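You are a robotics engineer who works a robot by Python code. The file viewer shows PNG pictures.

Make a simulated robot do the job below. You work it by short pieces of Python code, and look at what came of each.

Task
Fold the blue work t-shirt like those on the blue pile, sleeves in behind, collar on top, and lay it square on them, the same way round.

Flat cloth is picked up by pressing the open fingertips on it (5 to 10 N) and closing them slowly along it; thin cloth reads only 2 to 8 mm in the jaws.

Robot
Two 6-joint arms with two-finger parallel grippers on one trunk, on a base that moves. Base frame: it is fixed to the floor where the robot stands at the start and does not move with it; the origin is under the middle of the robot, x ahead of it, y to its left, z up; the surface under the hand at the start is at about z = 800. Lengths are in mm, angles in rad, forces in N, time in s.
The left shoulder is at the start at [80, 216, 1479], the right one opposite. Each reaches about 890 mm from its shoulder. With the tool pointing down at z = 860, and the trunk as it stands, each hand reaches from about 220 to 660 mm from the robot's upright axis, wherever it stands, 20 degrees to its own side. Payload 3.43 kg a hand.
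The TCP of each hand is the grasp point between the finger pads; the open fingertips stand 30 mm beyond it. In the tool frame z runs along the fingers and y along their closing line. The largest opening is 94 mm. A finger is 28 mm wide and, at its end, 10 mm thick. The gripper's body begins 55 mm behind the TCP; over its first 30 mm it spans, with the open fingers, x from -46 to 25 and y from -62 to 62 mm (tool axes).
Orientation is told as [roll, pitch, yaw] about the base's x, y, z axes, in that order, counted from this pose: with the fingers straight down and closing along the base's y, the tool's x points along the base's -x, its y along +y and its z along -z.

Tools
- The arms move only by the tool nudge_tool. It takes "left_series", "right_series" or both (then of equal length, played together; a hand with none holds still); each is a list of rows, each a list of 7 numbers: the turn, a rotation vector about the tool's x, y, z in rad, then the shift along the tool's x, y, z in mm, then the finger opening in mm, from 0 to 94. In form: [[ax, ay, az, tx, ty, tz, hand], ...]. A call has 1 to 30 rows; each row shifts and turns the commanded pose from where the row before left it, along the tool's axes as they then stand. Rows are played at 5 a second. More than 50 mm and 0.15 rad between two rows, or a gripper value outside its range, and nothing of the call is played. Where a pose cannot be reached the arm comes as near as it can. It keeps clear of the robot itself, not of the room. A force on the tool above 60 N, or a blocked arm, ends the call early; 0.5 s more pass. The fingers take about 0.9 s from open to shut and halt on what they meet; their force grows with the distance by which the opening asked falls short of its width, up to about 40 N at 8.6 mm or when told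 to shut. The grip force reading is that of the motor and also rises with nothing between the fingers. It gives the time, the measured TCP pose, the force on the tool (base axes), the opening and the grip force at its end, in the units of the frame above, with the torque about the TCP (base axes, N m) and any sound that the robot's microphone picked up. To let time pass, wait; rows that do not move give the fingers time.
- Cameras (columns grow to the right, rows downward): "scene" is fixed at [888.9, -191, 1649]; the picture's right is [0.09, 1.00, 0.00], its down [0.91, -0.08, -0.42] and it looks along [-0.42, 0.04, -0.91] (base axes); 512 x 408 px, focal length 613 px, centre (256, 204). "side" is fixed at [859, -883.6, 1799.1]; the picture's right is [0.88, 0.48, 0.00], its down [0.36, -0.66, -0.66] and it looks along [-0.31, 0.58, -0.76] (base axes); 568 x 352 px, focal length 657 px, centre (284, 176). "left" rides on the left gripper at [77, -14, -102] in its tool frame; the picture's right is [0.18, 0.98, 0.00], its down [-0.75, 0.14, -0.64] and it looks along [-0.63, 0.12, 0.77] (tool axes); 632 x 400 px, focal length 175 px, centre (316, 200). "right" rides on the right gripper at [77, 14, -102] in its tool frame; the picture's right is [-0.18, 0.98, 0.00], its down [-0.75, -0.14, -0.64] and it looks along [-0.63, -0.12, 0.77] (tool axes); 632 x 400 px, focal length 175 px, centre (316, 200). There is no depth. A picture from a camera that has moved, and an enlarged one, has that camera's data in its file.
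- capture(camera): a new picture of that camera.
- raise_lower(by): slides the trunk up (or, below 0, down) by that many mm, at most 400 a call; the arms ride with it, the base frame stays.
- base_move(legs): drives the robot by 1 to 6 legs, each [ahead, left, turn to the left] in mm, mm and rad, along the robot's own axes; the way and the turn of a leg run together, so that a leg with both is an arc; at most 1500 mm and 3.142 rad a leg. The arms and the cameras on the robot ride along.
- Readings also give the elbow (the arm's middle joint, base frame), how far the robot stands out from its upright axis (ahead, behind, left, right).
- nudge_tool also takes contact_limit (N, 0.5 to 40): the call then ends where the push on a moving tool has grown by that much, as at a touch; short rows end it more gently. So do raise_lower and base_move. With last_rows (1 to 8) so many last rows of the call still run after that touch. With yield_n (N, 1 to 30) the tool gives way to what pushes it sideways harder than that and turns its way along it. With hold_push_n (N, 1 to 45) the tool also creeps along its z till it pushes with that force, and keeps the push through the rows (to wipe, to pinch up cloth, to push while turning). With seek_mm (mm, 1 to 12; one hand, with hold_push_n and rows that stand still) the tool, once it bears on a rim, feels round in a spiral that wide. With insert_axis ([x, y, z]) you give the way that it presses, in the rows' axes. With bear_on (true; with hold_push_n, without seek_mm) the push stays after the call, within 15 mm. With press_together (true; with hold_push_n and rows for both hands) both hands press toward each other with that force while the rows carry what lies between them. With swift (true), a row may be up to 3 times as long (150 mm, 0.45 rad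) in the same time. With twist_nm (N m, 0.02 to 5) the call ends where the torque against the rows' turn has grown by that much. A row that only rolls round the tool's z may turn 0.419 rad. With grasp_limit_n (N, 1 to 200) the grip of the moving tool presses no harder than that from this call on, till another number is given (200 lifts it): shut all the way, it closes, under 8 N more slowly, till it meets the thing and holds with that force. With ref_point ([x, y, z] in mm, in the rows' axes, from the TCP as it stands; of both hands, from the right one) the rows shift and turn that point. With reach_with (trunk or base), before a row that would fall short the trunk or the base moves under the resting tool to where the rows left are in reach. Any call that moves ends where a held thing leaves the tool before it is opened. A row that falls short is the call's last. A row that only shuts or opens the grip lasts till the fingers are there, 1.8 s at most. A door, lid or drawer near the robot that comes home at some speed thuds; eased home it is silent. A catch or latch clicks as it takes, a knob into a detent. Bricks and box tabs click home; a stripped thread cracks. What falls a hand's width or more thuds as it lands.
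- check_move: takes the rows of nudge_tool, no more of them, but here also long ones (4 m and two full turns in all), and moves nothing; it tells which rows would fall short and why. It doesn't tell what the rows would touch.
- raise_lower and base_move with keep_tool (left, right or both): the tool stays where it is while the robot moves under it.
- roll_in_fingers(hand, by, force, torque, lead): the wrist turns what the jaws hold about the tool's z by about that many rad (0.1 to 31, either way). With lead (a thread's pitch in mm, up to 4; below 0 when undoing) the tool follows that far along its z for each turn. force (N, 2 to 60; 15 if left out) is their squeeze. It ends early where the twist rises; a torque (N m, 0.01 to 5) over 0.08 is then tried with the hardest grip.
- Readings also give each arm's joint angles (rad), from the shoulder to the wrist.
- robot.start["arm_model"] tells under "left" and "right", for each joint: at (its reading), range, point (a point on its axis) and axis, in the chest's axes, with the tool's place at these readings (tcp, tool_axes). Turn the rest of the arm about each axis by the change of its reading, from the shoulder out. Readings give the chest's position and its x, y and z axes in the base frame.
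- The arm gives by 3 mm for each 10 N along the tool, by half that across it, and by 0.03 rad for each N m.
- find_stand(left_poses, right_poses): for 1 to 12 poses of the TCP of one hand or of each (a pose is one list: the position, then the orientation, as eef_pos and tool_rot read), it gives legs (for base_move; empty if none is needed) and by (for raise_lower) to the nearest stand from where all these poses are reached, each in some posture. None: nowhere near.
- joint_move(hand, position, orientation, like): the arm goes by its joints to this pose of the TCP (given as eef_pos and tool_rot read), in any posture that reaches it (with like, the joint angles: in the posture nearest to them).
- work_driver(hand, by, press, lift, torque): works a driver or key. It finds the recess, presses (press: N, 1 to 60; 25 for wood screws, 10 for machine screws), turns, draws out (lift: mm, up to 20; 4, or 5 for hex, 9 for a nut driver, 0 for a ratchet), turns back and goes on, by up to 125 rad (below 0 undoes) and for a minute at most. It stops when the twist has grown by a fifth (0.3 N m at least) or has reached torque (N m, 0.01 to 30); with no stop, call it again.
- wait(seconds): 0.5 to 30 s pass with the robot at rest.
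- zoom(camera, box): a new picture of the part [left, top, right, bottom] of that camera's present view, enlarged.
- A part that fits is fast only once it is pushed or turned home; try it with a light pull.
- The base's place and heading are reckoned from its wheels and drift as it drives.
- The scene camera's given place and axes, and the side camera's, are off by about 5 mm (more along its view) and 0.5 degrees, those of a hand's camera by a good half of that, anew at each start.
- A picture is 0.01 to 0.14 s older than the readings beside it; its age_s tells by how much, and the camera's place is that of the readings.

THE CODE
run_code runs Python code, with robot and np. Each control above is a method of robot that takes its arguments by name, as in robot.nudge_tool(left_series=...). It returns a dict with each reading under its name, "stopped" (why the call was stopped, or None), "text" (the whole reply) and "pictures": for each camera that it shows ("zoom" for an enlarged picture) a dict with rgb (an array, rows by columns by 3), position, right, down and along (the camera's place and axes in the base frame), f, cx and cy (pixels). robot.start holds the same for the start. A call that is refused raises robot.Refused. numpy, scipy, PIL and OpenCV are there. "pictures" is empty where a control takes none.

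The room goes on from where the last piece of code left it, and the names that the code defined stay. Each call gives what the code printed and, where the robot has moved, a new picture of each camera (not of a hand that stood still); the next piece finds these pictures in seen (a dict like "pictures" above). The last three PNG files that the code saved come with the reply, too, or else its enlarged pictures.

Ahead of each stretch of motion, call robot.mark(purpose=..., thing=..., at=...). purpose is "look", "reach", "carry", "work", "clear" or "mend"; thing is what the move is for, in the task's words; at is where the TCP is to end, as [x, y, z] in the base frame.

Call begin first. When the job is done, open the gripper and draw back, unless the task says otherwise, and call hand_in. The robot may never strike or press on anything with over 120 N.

Request:
begin()

```text
The code runs in /workdir/runs/start0.
time: 0.0
left_eef_pos: [529.9, 46.3, 1043.9]
left_tool_rot: [0.0, 0.0, 0.0]
left_wrist_force: [0.0, 0.0, 0.0]
left_torque: [0.0, 0.0, 0.0]
left_gripper_width: 94.0
left_grasp_force: 0.0
left_joint angles: [-0.36, 0.394, 0.0, 1.578, 0.0, -1.972, 0.36]
left_elbow: [243.0, 154.0, 1159.0]
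right_eef_pos: [360.3, -385.2, 1011.7]
right_tool_rot: [-0.004, 0.0, 0.0]
right_wrist_force: [0.0, 0.0, 0.0]
right_torque: [0.0, 0.0, 0.0]
right_gripper_width: 94.0
right_grasp_force: 0.0
right_joint angles: [0.543, -0.037, 0.0, 2.046, -0.003, -2.009, -0.543]
right_elbow: [100.0, -228.0, 1116.0]
trunk travel left (down, up): [-811.0, 29.0]
robot x, y, heading: [1.1, -0.4, 0.0]
stands out: [580.0, 330.0, 310.0, 450.0]
chest position: [0.3, -0.1, 1479.0]
chest axes: [[1.0, 0.0, -0.0002], [0.0, 1.0, 0.0001], [0.0002, -0.0001, 1.0]]
at 0 s; pictures: scene, right, left, side
```

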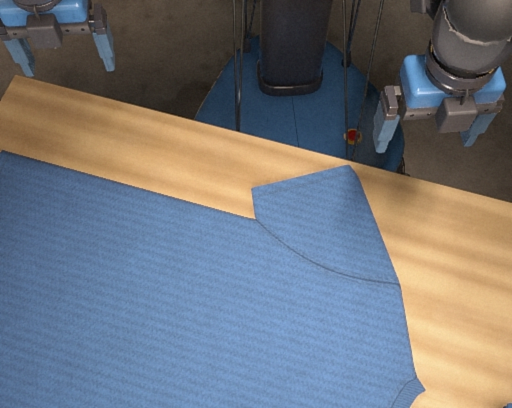

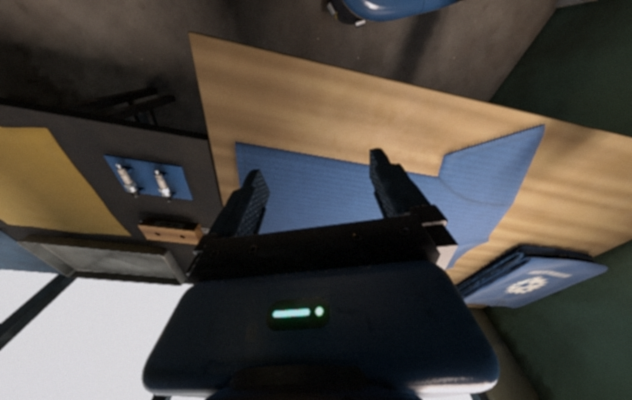

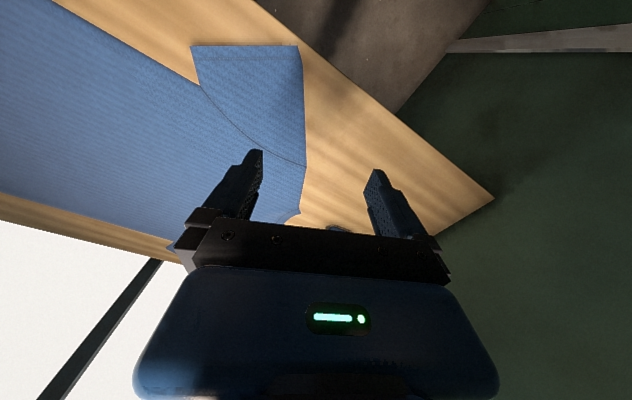

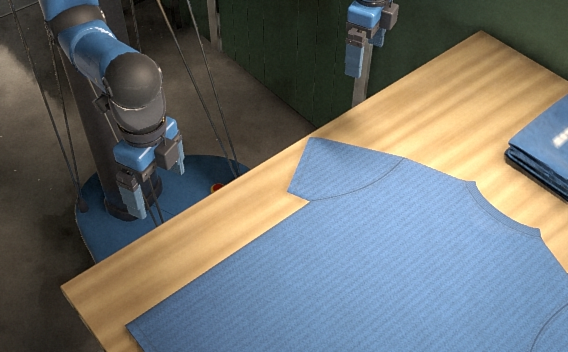

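```python
import numpy as np, cv2, json
from PIL import Image
S=robot.start
print(S.keys())
print(S['text'])
print(S['arm_model'])
for k,p in S['pictures'].items():
    print(k,{a:(np.round(b,4).tolist() if a!='rgb' else b.shape) for a,b in p.items()})
def proj(p,P):
    P=np.asarray(P,float); d=P-np.array(p['position'])
    x=d@np.array(p['right']);y=d@np.array(p['down']);z=d@np.array(p['along'])
    return np.stack([p['cx']+p['f']*x/z,p['cy']+p['f']*y/z],-1),z
def ray(p,u,v):
    d=np.array(p['along'])+(u-p['cx'])/p['f']*np.array(p['right'])+(v-p['cy'])/p['f']*np.array(p['down'])
    return np.array(p['position'],float),d/np.linalg.norm(d)
def back(p,u,v,z=800):
    o,d=ray(p,u,v); return o+d*(z-o[2])/d[2]
def tri(obs):
    A=np.zeros((3,3));b=np.zeros(3)
    for p,u,v in obs:
        o,d=ray(p,u,v);M=np.eye(3)-np.outer(d,d);A+=M;b+=M@o
    X=np.linalg.solve(A,b)
    return X,[np.round(proj(p,X)[0]-[u,v],1) for p,u,v in obs]
def top(p,z=800,xr=(100,1400),yr=(-1000,900),s=2):
    xs=np.arange(xr[1],xr[0],-s);ys=np.arange(yr[1],yr[0],-s)
    X,Y=np.meshgrid(xs,ys,indexing='ij')
    uv,zz=proj(p,np.stack([X,Y,np.full(X.shape,z)],-1))
    uv[zz<=0]=-100
    im=cv2.remap(p['rgb'],uv[...,0].astype('f4'),uv[...,1].astype('f4'),cv2.INTER_CUBIC)
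    im=np.ascontiguousarray(im)
    for x in range(int(np.ceil(xr[0]/100)*100),int(xr[1]),100):
        r=int((xr[1]-x)/s);cv2.line(im,(0,r),(12,r),(255,255,0),1);cv2.putText(im,str(x),(14,r+4),0,0.4,(255,255,0))
        for y in range(int(np.ceil(yr[0]/100)*100),int(yr[1]),100):
            c=int((yr[1]-y)/s);cv2.circle(im,(c,r),1,(255,0,0),-1)
    for y in range(int(np.ceil(yr[0]/100)*100),int(yr[1]),100):
        c=int((yr[1]-y)/s);cv2.line(im,(c,0),(c,12),(255,255,0),1);cv2.putText(im,str(y),(c-14,24),0,0.4,(255,255,0))
    return im
def save(im,n): Image.fromarray(im).save(n)
P0=S['pictures']
for k in ['scene','side','right']: save(top(P0[k]),f'top_{k}.png')
```

```text
dict_keys(['stopped', 'text', 'time', 'left_eef_pos', 'left_tool_rot', 'left_wrist_force', 'left_torque', 'left_gripper_width', 'left_grasp_force', 'left_joint angles', 'left_elbow', 'right_eef_pos', 'right_tool_rot', 'right_wrist_force', 'right_torque', 'right_gripper_width', 'right_grasp_force', 'right_joint angles', 'right_elbow', 'trunk travel left (down, up)', 'robot x, y, heading', 'stands out', 'chest position', 'chest axes', 'pictures', 'arm_model'])
time: 0.0
left_eef_pos: [529.9, 46.3, 1043.9]
left_tool_rot: [0.0, 0.0, 0.0]
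left_wrist_force: [0.0, 0.0, 0.0]
left_torque: [0.0, 0.0, 0.0]
left_gripper_width: 94.0
left_grasp_force: 0.0
left_joint angles: [-0.36, 0.394, 0.0, 1.578, 0.0, -1.972, 0.36]
left_elbow: [243.0, 154.0, 1159.0]
right_eef_pos: [360.3, -385.2, 1011.7]
right_tool_rot: [-0.004, 0.0, 0.0]
right_wrist_force: [0.0, 0.0, 0.0]
right_torque: [0.0, 0.0, 0.0]
right_gripper_width: 94.0
right_grasp_force: 0.0
right_joint angles: [0.543, -0.037, 0.0, 2.046, -0.003, -2.009, -0.543]
right_elbow: [100.0, -228.0, 1116.0]
trunk travel left (down, up): [-811.0, 29.0]
robot x, y, heading: [1.1, -0.4, 0.0]
stands out: [580.0, 330.0, 310.0, 450.0]
chest position: [0.3, -0.1, 1479.0]
chest axes: [[1.0, 0.0, -0.0002], [0.0, 1.0, 0.0001], [0.0002, -0.0001, 1.0]]
{'left': {'at': [-0.35971, 0.39514, 0.0, 1.57795, 0.00035, -1.9724, 0.35989], 'range': [[-1.8675, 1.8675], [-1.15192, 2.16421], [0.0, 0.0], [0.03491, 2.56563], [-2.86234, 2.86234], [-2.00713, 2.00713], [-3.00197, 3.00197]], 'point': [[79.7, 215.7, 102.1], [79.7, 215.7, 0.2], [118.9, 201.0, -100.1], [242.3, 154.6, -320.0], [343.4, 116.5, -314.3], [529.4, 46.6, -229.7], [529.4, 46.5, -299.7]], 'axis': [[-0.0002, 0.0001, 1.0], [-0.3521, -0.936, 0.0], [0.0, 0.0, 0.0], [-0.3521, -0.936, 0.0], [-0.8612, 0.3239, -0.3917], [-0.3522, -0.9359, 0.0003], [-0.0007, 0.0006, 1.0]], 'slides': [False, False, False, False, False, False, False], 'tcp': [529.5, 46.5, -434.7], 'tool_axes': [[-1.0, 0.0, -0.0007], [0.0, 1.0, -0.0006], [0.0007, -0.0006, -1.0]]}, 'right': {'at': [0.54262, -0.03613, 0.0, 2.04553, -0.00279, -2.00818, -0.54332], 'range': [[-1.8675, 1.8675], [-1.15192, 2.16421], [0.0, 0.0], [0.03491, 2.56563], [-2.86234, 2.86234], [-2.00713, 2.00713], [-3.00197, 3.00197]], 'point': [[79.7, -215.5, 102.1], [79.7, -215.5, 0.2], [76.4, -213.5, -108.4], [100.3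, -227.9, -363.3], [192.5, -283.5, -353.6], [359.9, -384.5, -261.8], [359.9, -384.7, -331.8]], 'axis': [[0.0002, -0.0001, -1.0], [-0.5163, -0.8564, 0.0], [0.0, 0.0, 0.0], [-0.5163, -0.8564, 0.0], [0.7752, -0.4674, 0.425], [-0.5173, -0.8558, 0.0024], [0.0, -0.0028, -1.0]], 'slides': [False, False, False, False, False, False, False], 'tcp': [359.9, -385.0, -466.8], 'tool_axes': [[-1.0, 0.0005, 0.0], [0.0005, 1.0, -0.0028], [0.0, -0.0028, -1.0]]}}
scene {'position': [888.9, -191.0, 1649.0], 'right': [0.091, 0.9958, 0.0], 'down': [0.905, -0.0827, -0.4172], 'along': [-0.4155, 0.038, -0.9088], 'f': 613.1, 'cx': 256.0, 'cy': 204.0, 'age_s': 0.068, 'rgb': (408, 512, 3)}
right {'position': [283.1, -371.4, 1112.9], 'right': [0.1855, 0.9826, -0.0029], 'down': [0.7533, -0.1403, 0.6426], 'along': [0.631, -0.1214, -0.7662], 'f': 174.8, 'cx': 316.0, 'cy': 200.0, 'age_s': 0.042, 'rgb': (400, 632, 3)}
left {'position': [452.3, 32.2, 1145.1], 'right': [-0.1831, 0.9831, -0.0009], 'down': [0.7533, 0.1409, 0.6425], 'along': [0.6317, 0.117, -0.7663], 'f': 174.8, 'cx': 316.0, 'cy': 200.0, 'age_s': 0.014, 'rgb': (400, 632, 3)}
side {'position': [859.0, -883.6, 1799.1], 'right': [0.8787, 0.4773, 0.0], 'down': [0.3604, -0.6635, -0.6557], 'along': [-0.313, 0.5762, -0.755], 'f': 656.8, 'cx': 284.0, 'cy': 176.0, 'age_s': 0.049, 'rgb': (352, 568, 3)}
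at 0 s; pictures: top_scene.png, top_side.png, top_right.png
```

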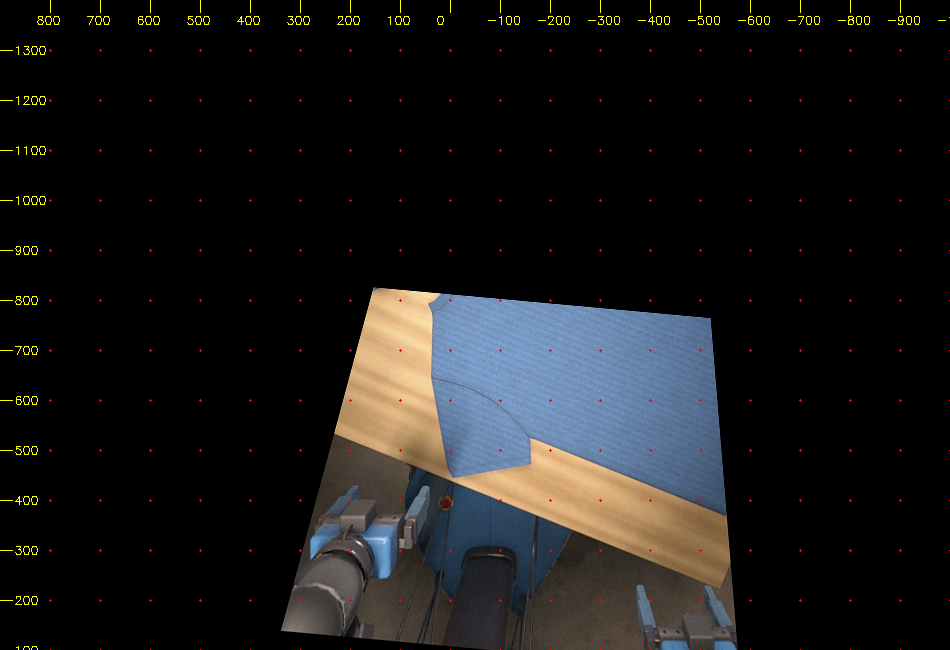

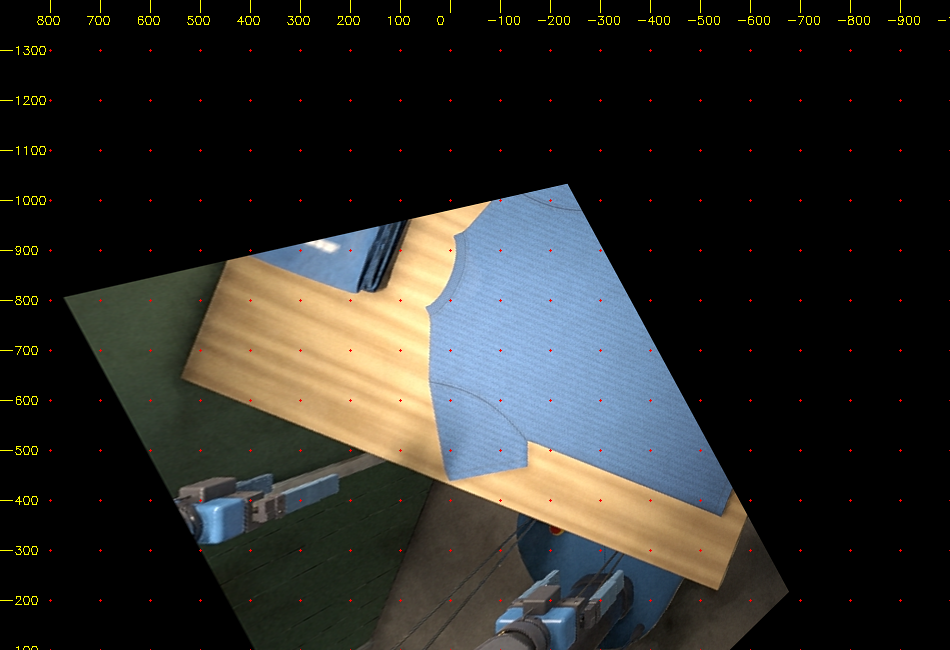

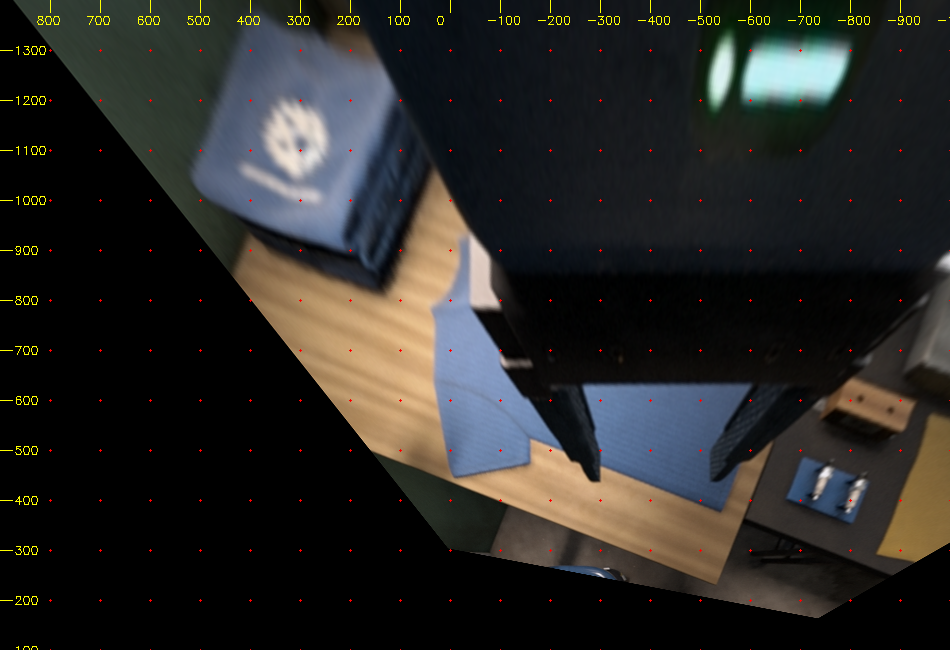

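```python
z1=robot.zoom(camera='right',box=[440,200,632,330])['pictures']['zoom']
z2=robot.zoom(camera='side',box=[440,70,568,250])['pictures']['zoom']
z3=robot.zoom(camera='left',box=[0,130,380,290])['pictures']['zoom']
for i,z in enumerate([z1,z2,z3]):
    print(z['rgb'].shape,z['f'],z['cx'],z['cy']); save(z['rgb'],f'z{i}.png')
```

```text
(400, 632, 3) 537.7 -340.3 0.0
(352, 568, 3) 1284.5 12.6 207.3
(400, 632, 3) 290.7 525.6 183.4
at 0 s; pictures: z0.png, z1.png, z2.png
```

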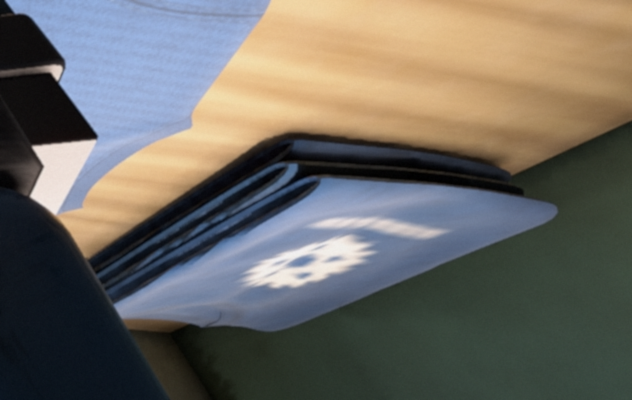

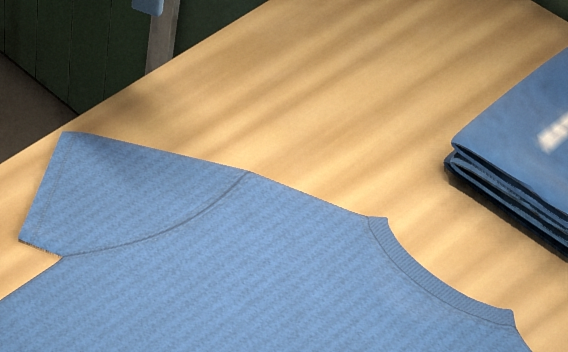

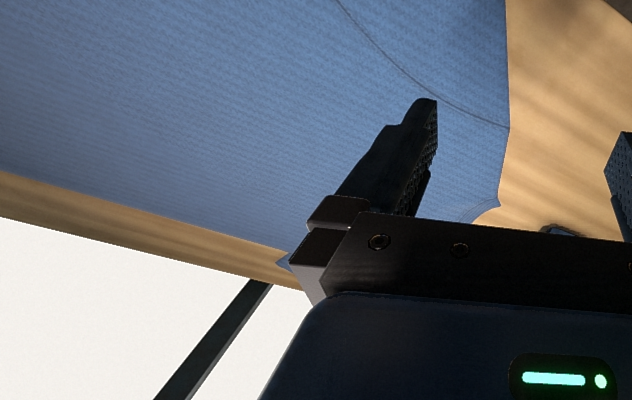

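```python
z1=robot.zoom(camera='scene',box=[180,0,420,190])['pictures']['zoom']
z2=robot.zoom(camera='side',box=[0,0,400,270])['pictures']['zoom']
z3=robot.zoom(camera='right',box=[0,0,632,400])['pictures']['zoom']
for i,z in enumerate([z1,z2,z3]):
    im=z['rgb'].astype(float)/255
    im=(im**0.55*255).astype('u1')
    save(cv2.resize(im,None,fx=2,fy=2,interpolation=cv2.INTER_CUBIC),f'z{i}.png')
Z1,Z2=z1,z2
```

```text
at 0 s; pictures: z0.png, z1.png, z2.png
```

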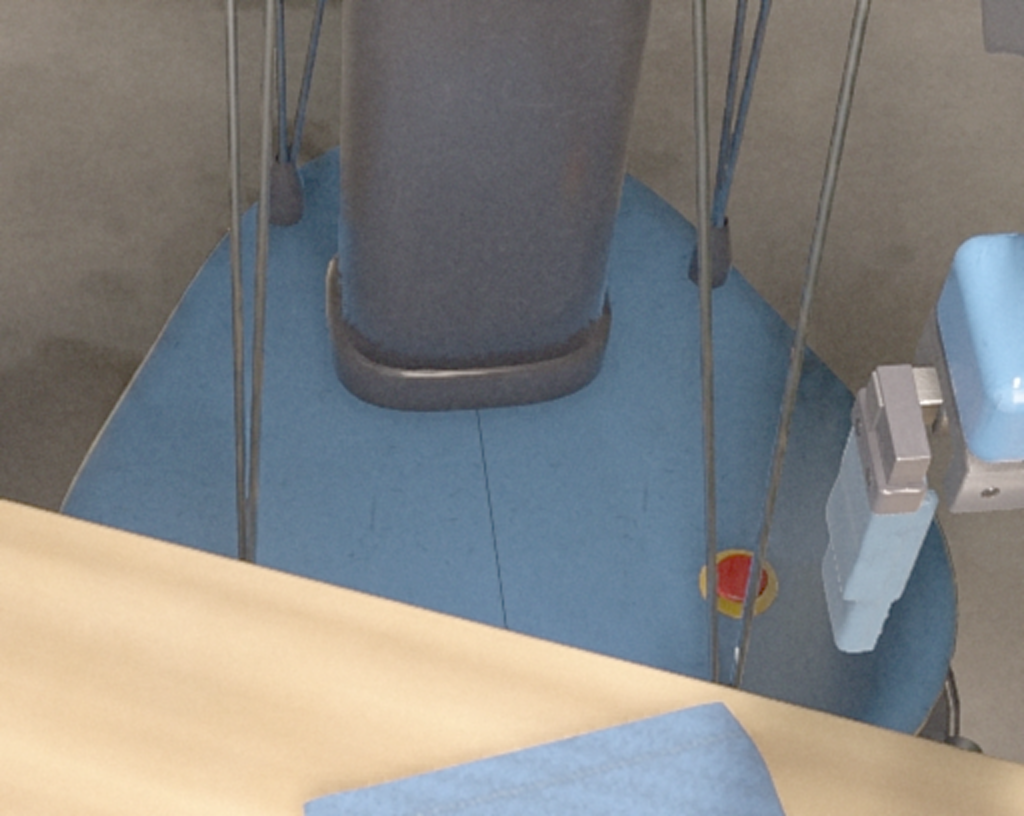

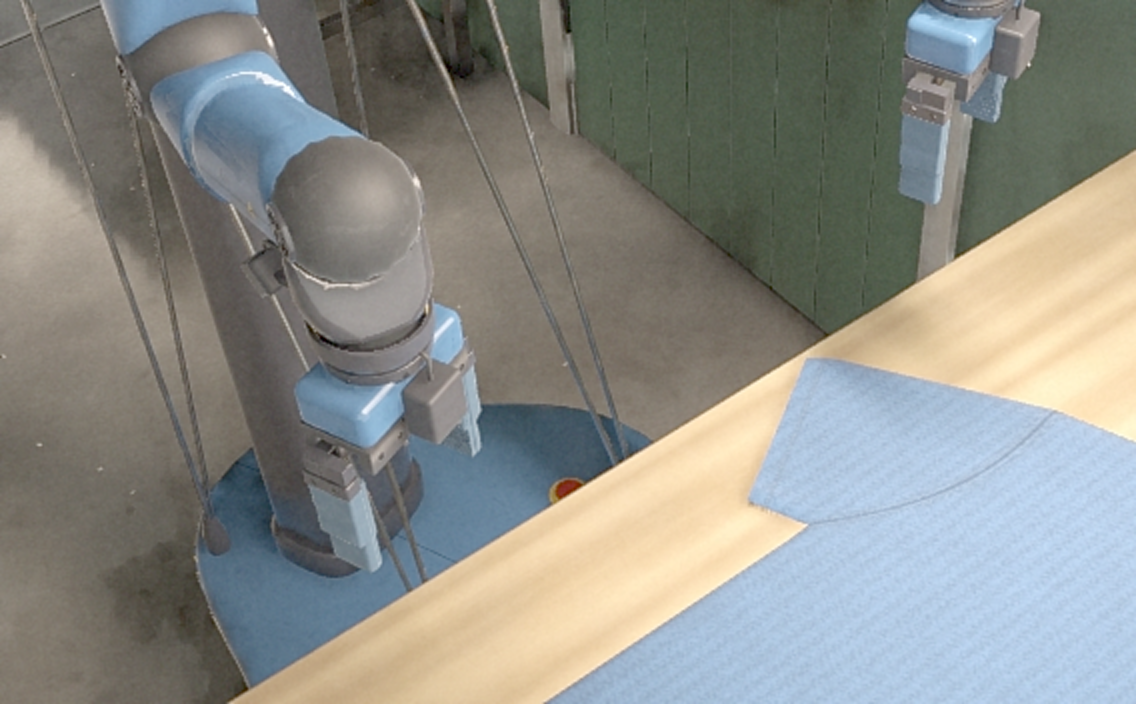

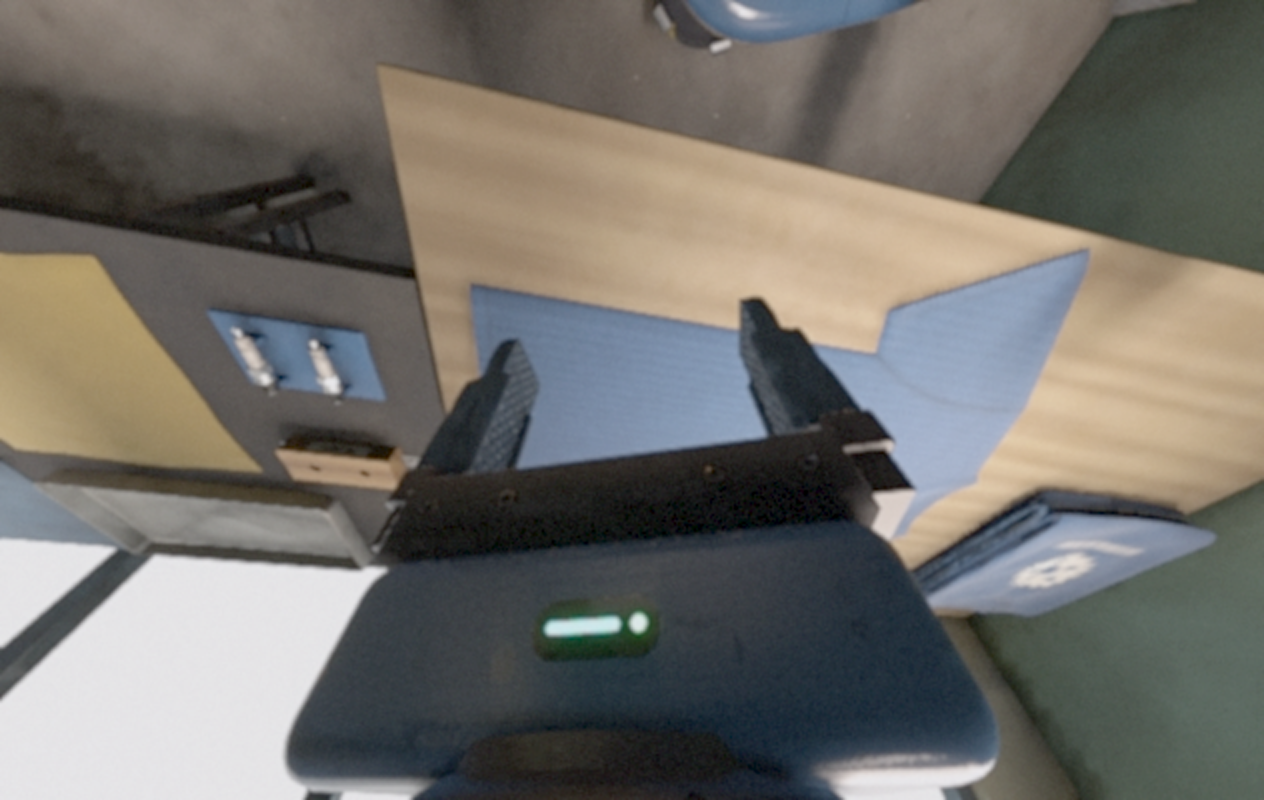

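```python
def plane(p,a,b,s=2):
    o,d1=ray(p,a[0]/s,a[1]/s);_,d2=ray(p,b[0]/s,b[1]/s);n=np.cross(d1,d2);n/=np.linalg.norm(n);return n,n@o
def line_at(pl1,pl2,z):
    return np.linalg.solve(np.array([pl1[0],pl2[0],[0,0,1]]),[pl1[1],pl2[1],z])
A=plane(Z1,(698,0),(715,680));B=plane(Z1,(862,0),(738,685))
a=plane(Z2,(412,0),(617,462));b=plane(Z2,(490,0),(627,455))
for n,(p,q) in dict(Aa=(A,a),Bb=(B,b),Ab=(A,b),Ba=(B,a)).items():
    print(n,[line_at(p,q,z).round() for z in (200,400,800,1200)])
print('estop',tri([(Z1,740/2,580/2),(Z2,567/2,489/2)]))
print('rear right anchor',tri([(Z1,285/2,212/2),(Z2,216/2,545/2)]))
print('column front',tri([(Z1,478/2,410/2),(Z2,400/2,538/2)]))
print('wall',back(Z2,575/2,135/2,0),back(Z2,826/2,333/2,0))
sc,sd,cl,cr=P0['scene'],P0['side'],P0['left'],P0['right']
print('sleeve tip',tri([(sc,349,165),(sd,310,138),(cl,297,45),(cr,544,125)]))
print('sleeve low',tri([(sc,252,188),(sd,287,191),(cl,191,45),(cr,444,156)]))
print('armpit',tri([(sc,256,219),(sd,308,200),(cl,200,85),(cr,440,176)]))
print('collar',tri([(sc,425,390),(sd,474,181),(cl,300,213)]))
print('table corner',tri([(sc,16,75),(sd,61,286),(cr,189,32)]))
print('table corner L',tri([(sd,481,31),(cl,494,199)]))
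print('hem',tri([(sc,1,151),(sd,126,325),(cr,236,142)]))
```

```text
Aa [array([238., 111., 200.]), array([199.,  86., 400.]), array([121.,  37., 800.]), array([  43.,  -12., 1200.])]
Bb [array([231., 106., 200.]), array([190., 107., 400.]), array([108., 111., 800.]), array([  26.,  114., 1200.])]
Ab [array([224., 113., 200.]), array([212.,  85., 400.]), array([186.,  28., 800.]), array([ 161.,  -28., 1200.])]
Ba [array([252.,  99., 200.]), array([165., 115., 400.]), array([ -9., 148., 800.]), array([-183.,  182., 1200.])]
estop (array([ 81.7786096 , 137.91736132, 276.62496337]), [array([ 0.5, -6.6]), array([2.4, 2.5])])
rear right anchor (array([-231.227566  , -114.03989708,  263.82928312]), [array([ 0.4, -5.7]), array([2.1, 2.4])])
column front (array([-55.67319372,  -6.72995119, 268.6756313 ]), [array([ 0.2, -2.5]), array([0.9, 1. ])])
wall [-4.70181426e+02  9.85706454e+02 -2.27373675e-13] [106.28028896 768.00369634   0.        ]
sleeve tip (array([446.37272695,  -1.54850918, 798.75603573]), [array([ 1.4, -0.1]), array([1.6, 1.2]), array([-2.6, -2.2]), array([ 2.8, -1.5])])
sleeve low (array([ 474.38362126, -156.40922972,  801.31105292]), [array([1.9, 0.2]), array([1.6, 1.8]), array([-4.5, -3. ]), array([ 1.9, -1.3])])
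armpit (array([ 523.08392457, -154.44498099,  800.36365551]), [array([ 2.1, -1.8]), array([3.1, 1.7]), array([-3.4, -3.4]), array([-0. , -0.2])])
collar (array([789.76313149,  47.78318634, 799.97532429]), [array([ 1.7, -3.4]), array([2. , 1.1]), array([-0.8, -0.4])])
table corner (array([ 228.31225258, -533.4030563 ,  802.67217381]), [array([1.4, 0.2]), array([2.2, 0.5]), array([-5.2, -3. ])])
table corner L (array([648.42636235, 529.46561627, 802.58664714]), [array([-0.1,  0.1]), array([0.2, 0.1])])
hem (array([ 375.43598833, -542.08899679,  806.29101422]), [array([ 3.4, -0.4]), array([1.3, 0.7]), array([-3.4,  0.4])])
at 0 s; pictures: none, as the robot has not moved
```

```python
def mir(pl): 
    n=pl[0].copy();n[1]*=-1;return n,pl[1]
R1=mir(plane(Z1,(230,0),(243,560)));R2=mir(plane(Z1,(270,0),(250,560)))
r1=mir(plane(Z2,(372,500),(410,590)));r2=mir(plane(Z2,(388,465),(425,580)));r3=mir(plane(Z2,(235,210),(305,365)))
for n,(p,q) in dict(ar1=(a,r1),ar2=(a,r2),br1=(b,r1),br2=(b,r2),ar3=(a,r3),br3=(b,r3),R1r1=(R1,r1),R2r2=(R2,r2),R1r2=(R1,r2),R2r1=(R2,r1),R1b=(R1,b),R2a=(R2,a),R1a=(R1,a),R2b=(R2,b)).items():
    print(n,[line_at(p,q,z).round().tolist() for z in (260,500,800,1200)])
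from scipy.spatial.transform import Rotation as Ro
from scipy.optimize import least_squares
AM=S['arm_model']
def fk(h,q):
    m=AM[h];R=np.eye(3);t=np.zeros(3);pts=[]
    for i in range(7):
        ax=np.array(m['axis'][i]);p=np.array(m['point'][i])
        pts.append(R@p+t)
        if np.linalg.norm(ax)<.5: continue
        Ri=Ro.from_rotvec(ax/np.linalg.norm(ax)*(q[i]-m['at'][i])).as_matrix()
        t=R@(p-Ri@p)+t;R=R@Ri
    T=Ro.from_matrix(np.array(m['tool_axes']).T).as_matrix()
    return R@np.array(m['tcp'])+t,R@T,pts
def ik(h,p,R,q0):
    m=AM[h];idx=[0,1,3,4,5,6];lo=np.array(m['range'])[idx,0];hi=np.array(m['range'])[idx,1]
    def f(x):
        q=np.zeros(7);q[idx]=x;a,b,_=fk(h,q)
        return np.r_[a-p,300*Ro.from_matrix(b@R.T).as_rotvec()]
    r=least_squares(f,np.clip(np.array(q0)[idx],lo+1e-4,hi-1e-4),bounds=(lo,hi),max_nfev=60)
    q=np.zeros(7);q[idx]=r.x
    return q,np.linalg.norm(r.fun)
print(fk('left',S['left_joint angles'])[:2])
# pile from right + side
print('pile top near right',tri([(cr,524,255),(sd,509,143)]))
print('pile bottom near right',tri([(cr,522,246),(sd,504,160)]))
for z in (840,850,860,870):
    print(z,[back(cr,u,v,z).round().tolist() for u,v in [(524,255),(608,268),(514,307)]],back(sd,509,143,z).round())
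```

```text
ar1 [[147.0, 172.0, 260.0], [85.0, 155.0, 500.0], [8.0, 134.0, 800.0], [-95.0, 106.0, 1200.0]]
ar2 [[150.0, 169.0, 260.0], [100.0, 142.0, 500.0], [38.0, 108.0, 800.0], [-46.0, 64.0, 1200.0]]
br1 [[152.0, 176.0, 260.0], [108.0, 172.0, 500.0], [53.0, 168.0, 800.0], [-20.0, 162.0, 1200.0]]
br2 [[155.0, 173.0, 260.0], [120.0, 160.0, 500.0], [77.0, 143.0, 800.0], [20.0, 120.0, 1200.0]]
ar3 [[147.0, 171.0, 260.0], [82.0, 158.0, 500.0], [0.0, 140.0, 800.0], [-108.0, 117.0, 1200.0]]
br3 [[153.0, 175.0, 260.0], [106.0, 175.0, 500.0], [48.0, 174.0, 800.0], [-30.0, 173.0, 1200.0]]
R1r1 [[144.0, 170.0, 260.0], [96.0, 163.0, 500.0], [36.0, 155.0, 800.0], [-44.0, 144.0, 1200.0]]
R2r2 [[154.0, 172.0, 260.0], [118.0, 157.0, 500.0], [73.0, 139.0, 800.0], [13.0, 114.0, 1200.0]]
R1r2 [[152.0, 170.0, 260.0], [127.0, 165.0, 500.0], [96.0, 158.0, 800.0], [54.0, 149.0, 1200.0]]
R2r1 [[146.0, 171.0, 260.0], [83.0, 153.0, 500.0], [4.0, 131.0, 800.0], [-101.0, 102.0, 1200.0]]
R1b [[157.0, 171.0, 260.0], [116.0, 164.0, 500.0], [64.0, 156.0, 800.0], [-5.0, 146.0, 1200.0]]
R2a [[147.0, 171.0, 260.0], [86.0, 154.0, 500.0], [10.0, 132.0, 800.0], [-91.0, 103.0, 1200.0]]
R1a [[149.0, 170.0, 260.0], [77.0, 162.0, 500.0], [-13.0, 152.0, 800.0], [-133.0, 139.0, 1200.0]]
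R2b [[156.0, 172.0, 260.0], [122.0, 158.0, 500.0], [80.0, 140.0, 800.0], [24.0, 116.0, 1200.0]]
(array([ 529.0920227 ,   46.57528096, -435.2322411 ]), array([[-9.99999985e-01,  4.30607793e-05,  1.67622829e-04],
       [ 4.30514727e-05,  9.99999998e-01, -5.55240619e-05],
       [-1.67625219e-04, -5.55168447e-05, -9.99999984e-01]]))
pile top near right (array([821.33465639, 132.71687494, 837.74968679]), [array([4.9, 1.4]), array([-0.6,  4.4])])
pile bottom near right (array([820.73607083, 137.37276585, 802.25267508]), [array([-2.4, -0.6]), array([ 0.3, -2.2])])
840 [[807.0, 111.0, 840.0], [929.0, 396.0, 840.0], [1228.0, 286.0, 840.0]] [819. 143. 840.]
850 [[788.0, 94.0, 850.0], [906.0, 368.0, 850.0], [1193.0, 262.0, 850.0]] [819. 133. 850.]
860 [[768.0, 76.0, 860.0], [882.0, 340.0, 860.0], [1159.0, 238.0, 860.0]] [820. 122. 860.]
870 [[749.0, 58.0, 870.0], [858.0, 312.0, 870.0], [1124.0, 214.0, 870.0]] [820. 111. 870.]
at 0 s; pictures: none, as the robot has not moved
```

```python
from scipy.spatial.transform import Slerp
from scipy.interpolate import PchipInterpolator, CubicSpline
R0=np.diag([-1.,1,-1])
def Rof(rpy): return Ro.from_euler('xyz',rpy).as_matrix()@R0
def rpyof(R): return Ro.from_matrix(R@R0).as_euler('xyz')
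st=dict(S)
def upd(r,show=True):
    global st
    st={**st,**r}
    if show:
        print('t',r.get('time'),'stopped',r.get('stopped'))
        for h in('left','right'):
            print(' ',h,st[h+'_eef_pos'],st[h+'_tool_rot'],'F',st[h+'_wrist_force'],'w',st[h+'_gripper_width'],'g',st[h+'_grasp_force'],'elb',st[h+'_elbow'])
        for l in r.get('text','').split('\n'):
            if not any(l.startswith(k) for k in ('left_','right_','time','chest axes')): print('  ',l)
    return r
def cur(h): return np.array(st[h+'_eef_pos'],float),Rof(st[h+'_tool_rot'])
def rows_from(p,R,poses):
    out=[]
    for q,Q,w in poses:
        out.append([*Ro.from_matrix(R.T@Q).as_rotvec(),*(R.T@(q-p)),float(w)]);p,R=q,Q
    return [[float(x) for x in r] for r in out]
def path(h,way,n,w0=None,ease=True,start=None):
    # way: list of (pos,R,width); smooth path through them in n rows
    p,R=start if start is not None else cur(h)
    if w0 is None: w0=way[0][2]
    P=np.array([p]+[w[0] for w in way],float);Rs=Ro.from_matrix([R]+[w[1] for w in way]);W=[w0]+[w[2] for w in way]
    ang=(Rs[:-1].inv()*Rs[1:]).magnitude()
    t=np.r_[0,np.cumsum(np.maximum(np.maximum(np.linalg.norm(np.diff(P,axis=0),axis=1),ang*300),1e-3))];t/=t[-1]
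    s=np.arange(1,n+1)/n
    if ease: s=0.5*s+0.5*(3*s**2-2*s**3)
    s=np.clip(s,0,1)
    pp=PchipInterpolator(t,P)(s) if len(t)>2 else P[0]+s[:,None]*(P[1]-P[0])
    rr=Slerp(t,Rs)(s).as_matrix();ww=np.interp(s,t,W)
    return rows_from(p,R,list(zip(pp,rr,ww)))
def mx(rows):
    a=np.array(rows);return round(np.linalg.norm(a[:,:3],axis=1).max(),3),round(np.linalg.norm(a[:,3:6],axis=1).max(),1)
L=path('left',[([430,240,1170],Rof([0,-0.45,0]),94)],8)
Rr=path('right',[([275,-270,990],Rof([0,0,0]),94)],8)
print(mx(L),mx(Rr))
print(robot.check_move(left_series=L,right_series=Rr)['text'])
```

```text
(np.float64(0.069), np.float64(38.9)) (np.float64(0.001), np.float64(22.4))
left hand would fall short: row 3, 4, 5, 8 (row 3: joint 5 at its end (1 is at the shoulder); short by 37.0 mm and 0.052 rad; no clear posture reaches the last pose from here; it does with the base -71.0 mm ahead and 71.0 to the left; it does with the tool turned by [0.175, -0.192, 0.087] rad about the base axes; with reach_with the robot looks for a place from which the rows are in reach)
at 0 s; pictures: scene, side
```

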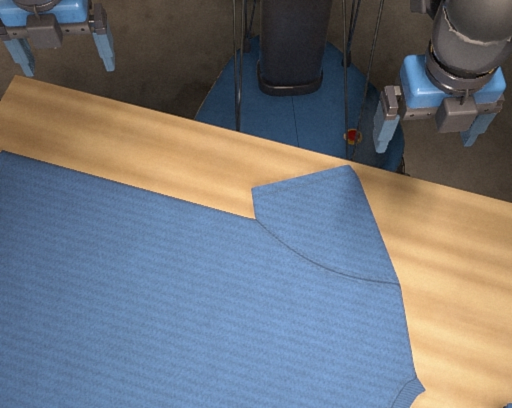

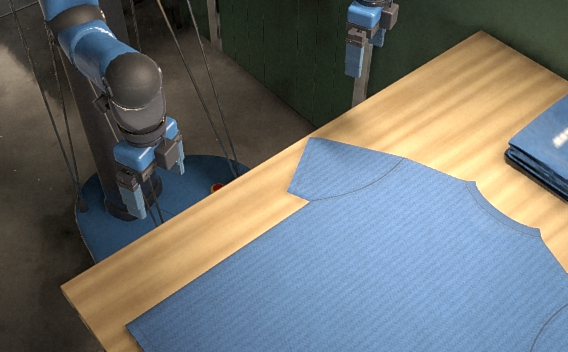

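```python
# planar analytic model
m=AM['left'];q=m['at']
e=np.array([np.hypot(242.3-79.7,154.6-215.7),-320.2]);w=np.array([np.hypot(529.4-242.3,46.6-154.6),90.3])
L1,L2=np.linalg.norm(e),np.linalg.norm(w);o1=np.arctan2(e[0],-e[1])-q[1];o2=np.arctan2(w[0],-w[1])-q[1]-q[3]
print(L1,L2,o1,o2)
def aik(h,p,R,base):
    # base=(x,y,heading,chest z); returns margins & joint values
    c,s=np.cos(base[2]),np.sin(base[2]);B=np.array([[c,-s,0],[s,c,0],[0,0,1]])
    pl=B.T@(np.array(p,float)-[base[0],base[1],base[3]]);Rl=B.T@R
    sh=np.array([79.7,215.6 if h=='left' else -215.6,0.2])
    W=pl-205*Rl[:,2]-sh;r=np.hypot(W[0],W[1]);a=np.arctan2(W[1],W[0]);D=np.linalg.norm(W)
    if D>L1+L2: return dict(ok=False,D=round(D))
    g=np.arctan2(r,-W[2]);a1=g-np.arccos(np.clip((L1**2+D**2-L2**2)/(2*L1*D),-1,1));a2=g+np.arccos(np.clip((L2**2+D**2-L1**2)/(2*L2*D),-1,1))
    q2=a1-o1;q4=a2-o2-q2;f=np.array([np.sin(q2+q4)*np.cos(a),np.sin(q2+q4)*np.sin(a),-np.cos(q2+q4)])
    q6=np.arccos(np.clip(f@Rl[:,2],-1,1))
    return dict(ok=bool(q6<1.99 and q4<2.55 and abs(a)<1.85 and -1.14<q2<2.15),D=round(D),q1=round(a,2),q2=round(q2,2),q4=round(q4,2),q6=round(q6,2),ez=round(base[3]-L1*np.cos(a1)))
print(aik('left',[529.9,46.3,1043.9],R0,(0,0,0,1479)))
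for tilt in (0,0.4,0.8):
    print('tilt',tilt,' cols: r from shoulder 100..900')
    for dz in range(-700,1,50):
        print(f'{dz:5d}',''.join('#' if aik('left',[80+r,216,dz],Rof([0,-tilt,0]),(0,0,0,0))['ok'] else '.' for r in range(100,901,25)))
```

```text
364.2801257274407 319.75693893956384 0.1019082586685478 -0.11599656137299075
{'ok': True, 'D': 533, 'q1': np.float64(-0.36), 'q2': np.float64(0.4), 'q4': np.float64(1.57), 'q6': np.float64(1.97), 'ez': 1159}
tilt 0  cols: r from shoulder 100..900
 -700 ###############..................
 -650 #################................
 -600 ###################..............
 -550 ####################.............
 -500 #####################............
 -450 .###..........########...........
 -400 .................######..........
 -350 ....................###..........
 -300 .....................###.........
 -250 ......................##.........
 -200 .......................#.........
 -150 .......................#.........
 -100 .......................#.........
  -50 .................................
    0 .................................
tilt 0.4  cols: r from shoulder 100..900
 -700 ##################...............
 -650 ####################.............
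 -600 ######################...........
 -550 #######################..........
 -500 ########################.........
 -450 ...######################........
 -400 .......###################.......
 -350 ........##################.......
 -300 .................##########......
 -250 ...................########......
 -200 .....................######......
 -150 ......................#####......
 -100 .......................####......
  -50 ........................##.......
    0 ........................##.......
tilt 0.8  cols: r from shoulder 100..900
 -700 ..################...............
 -650 ..###################............
 -600 ..#####################..........
 -550 ..######################.........
 -500 ..########################.......
 -450 ..#########################......
 -400 ......######################.....
 -350 .........###################.....
 -300 ...........##################....
 -250 ............#################....
 -200 .............#################...
 -150 .................#############...
 -100 ...................###########...
  -50 ....................#########....
    0 ......................#######....
at 0 s; pictures: none, as the robot has not moved
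```

```python
L=path('left',[([540,220,1130],Rof([0,-0.55,0.15]),80)],8,w0=94)
Rr=path('right',[([270,-270,960],Rof([0,0,0]),80)],8,w0=94)
print(mx(L),mx(Rr))
t=robot.check_move(left_series=L,right_series=Rr)['text'];print(t)
if 'short' not in t:
    robot.mark(purpose='look',thing='blue pile and the room under the table',at=[540,220,1130])
    r=upd(robot.nudge_tool(left_series=L,right_series=Rr))
```

```text
(np.float64(0.088), np.float64(30.0)) (np.float64(0.001), np.float64(24.0))
every row is in reach
t 2.1 stopped None
  left [540.2, 220.3, 1130.3] [-0.002, -0.548, 0.154] F [0.2, -0.6, 0.7] w 80.1 g 0.0 elb [170.0, 213.0, 1126.0]
  right [269.8, -270.0, 960.7] [0.002, 0.0, -0.002] F [1.7, -0.8, 2.0] w 80.9 g 0.0 elb [-36.0, -182.0, 1135.0]
   left joints allow a turn about the tool's z of: [3.142, -2.793]
   right joints allow a turn about the tool's z of: [3.142, -2.618]
   trunk travel left (down, up): [-811.0, 29.0]
   robot x, y, heading: [1.1, -0.4, 0.0]
   stands out: [570.0, 330.0, 300.0, 320.0]
   chest position: [0.1, 0.1, 1479.0]
at 2 s; pictures: scene, right, left, side
```

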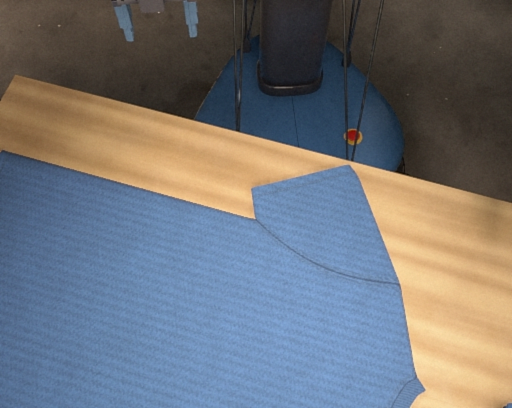

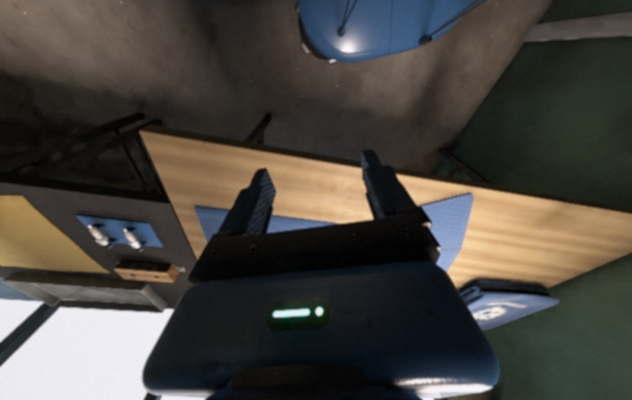

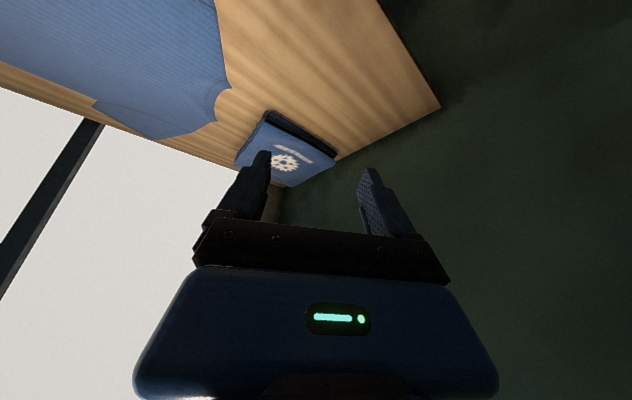

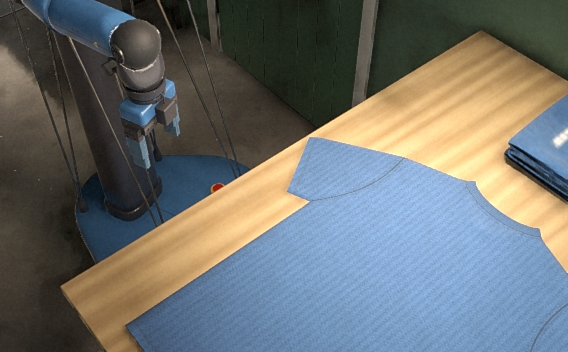

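```python
P1=dict(seen)
Zp=robot.zoom(camera='left',box=[220,100,350,195])['pictures']['zoom']
Zu=robot.zoom(camera='right',box=[120,0,520,240])['pictures']['zoom']
Zf=robot.zoom(camera='left',box=[0,0,260,170])['pictures']['zoom']
def gam(z,g=0.6,s=2): 
    im=((z['rgb']/255.)**g*255).astype('u1');return cv2.resize(im,None,fx=s,fy=s,interpolation=cv2.INTER_CUBIC)
save(gam(Zp),'z0.png');save(gam(Zu,0.5),'z1.png');save(gam(Zf),'z2.png')
```

```text
at 2 s; pictures: z0.png, z1.png, z2.png
```

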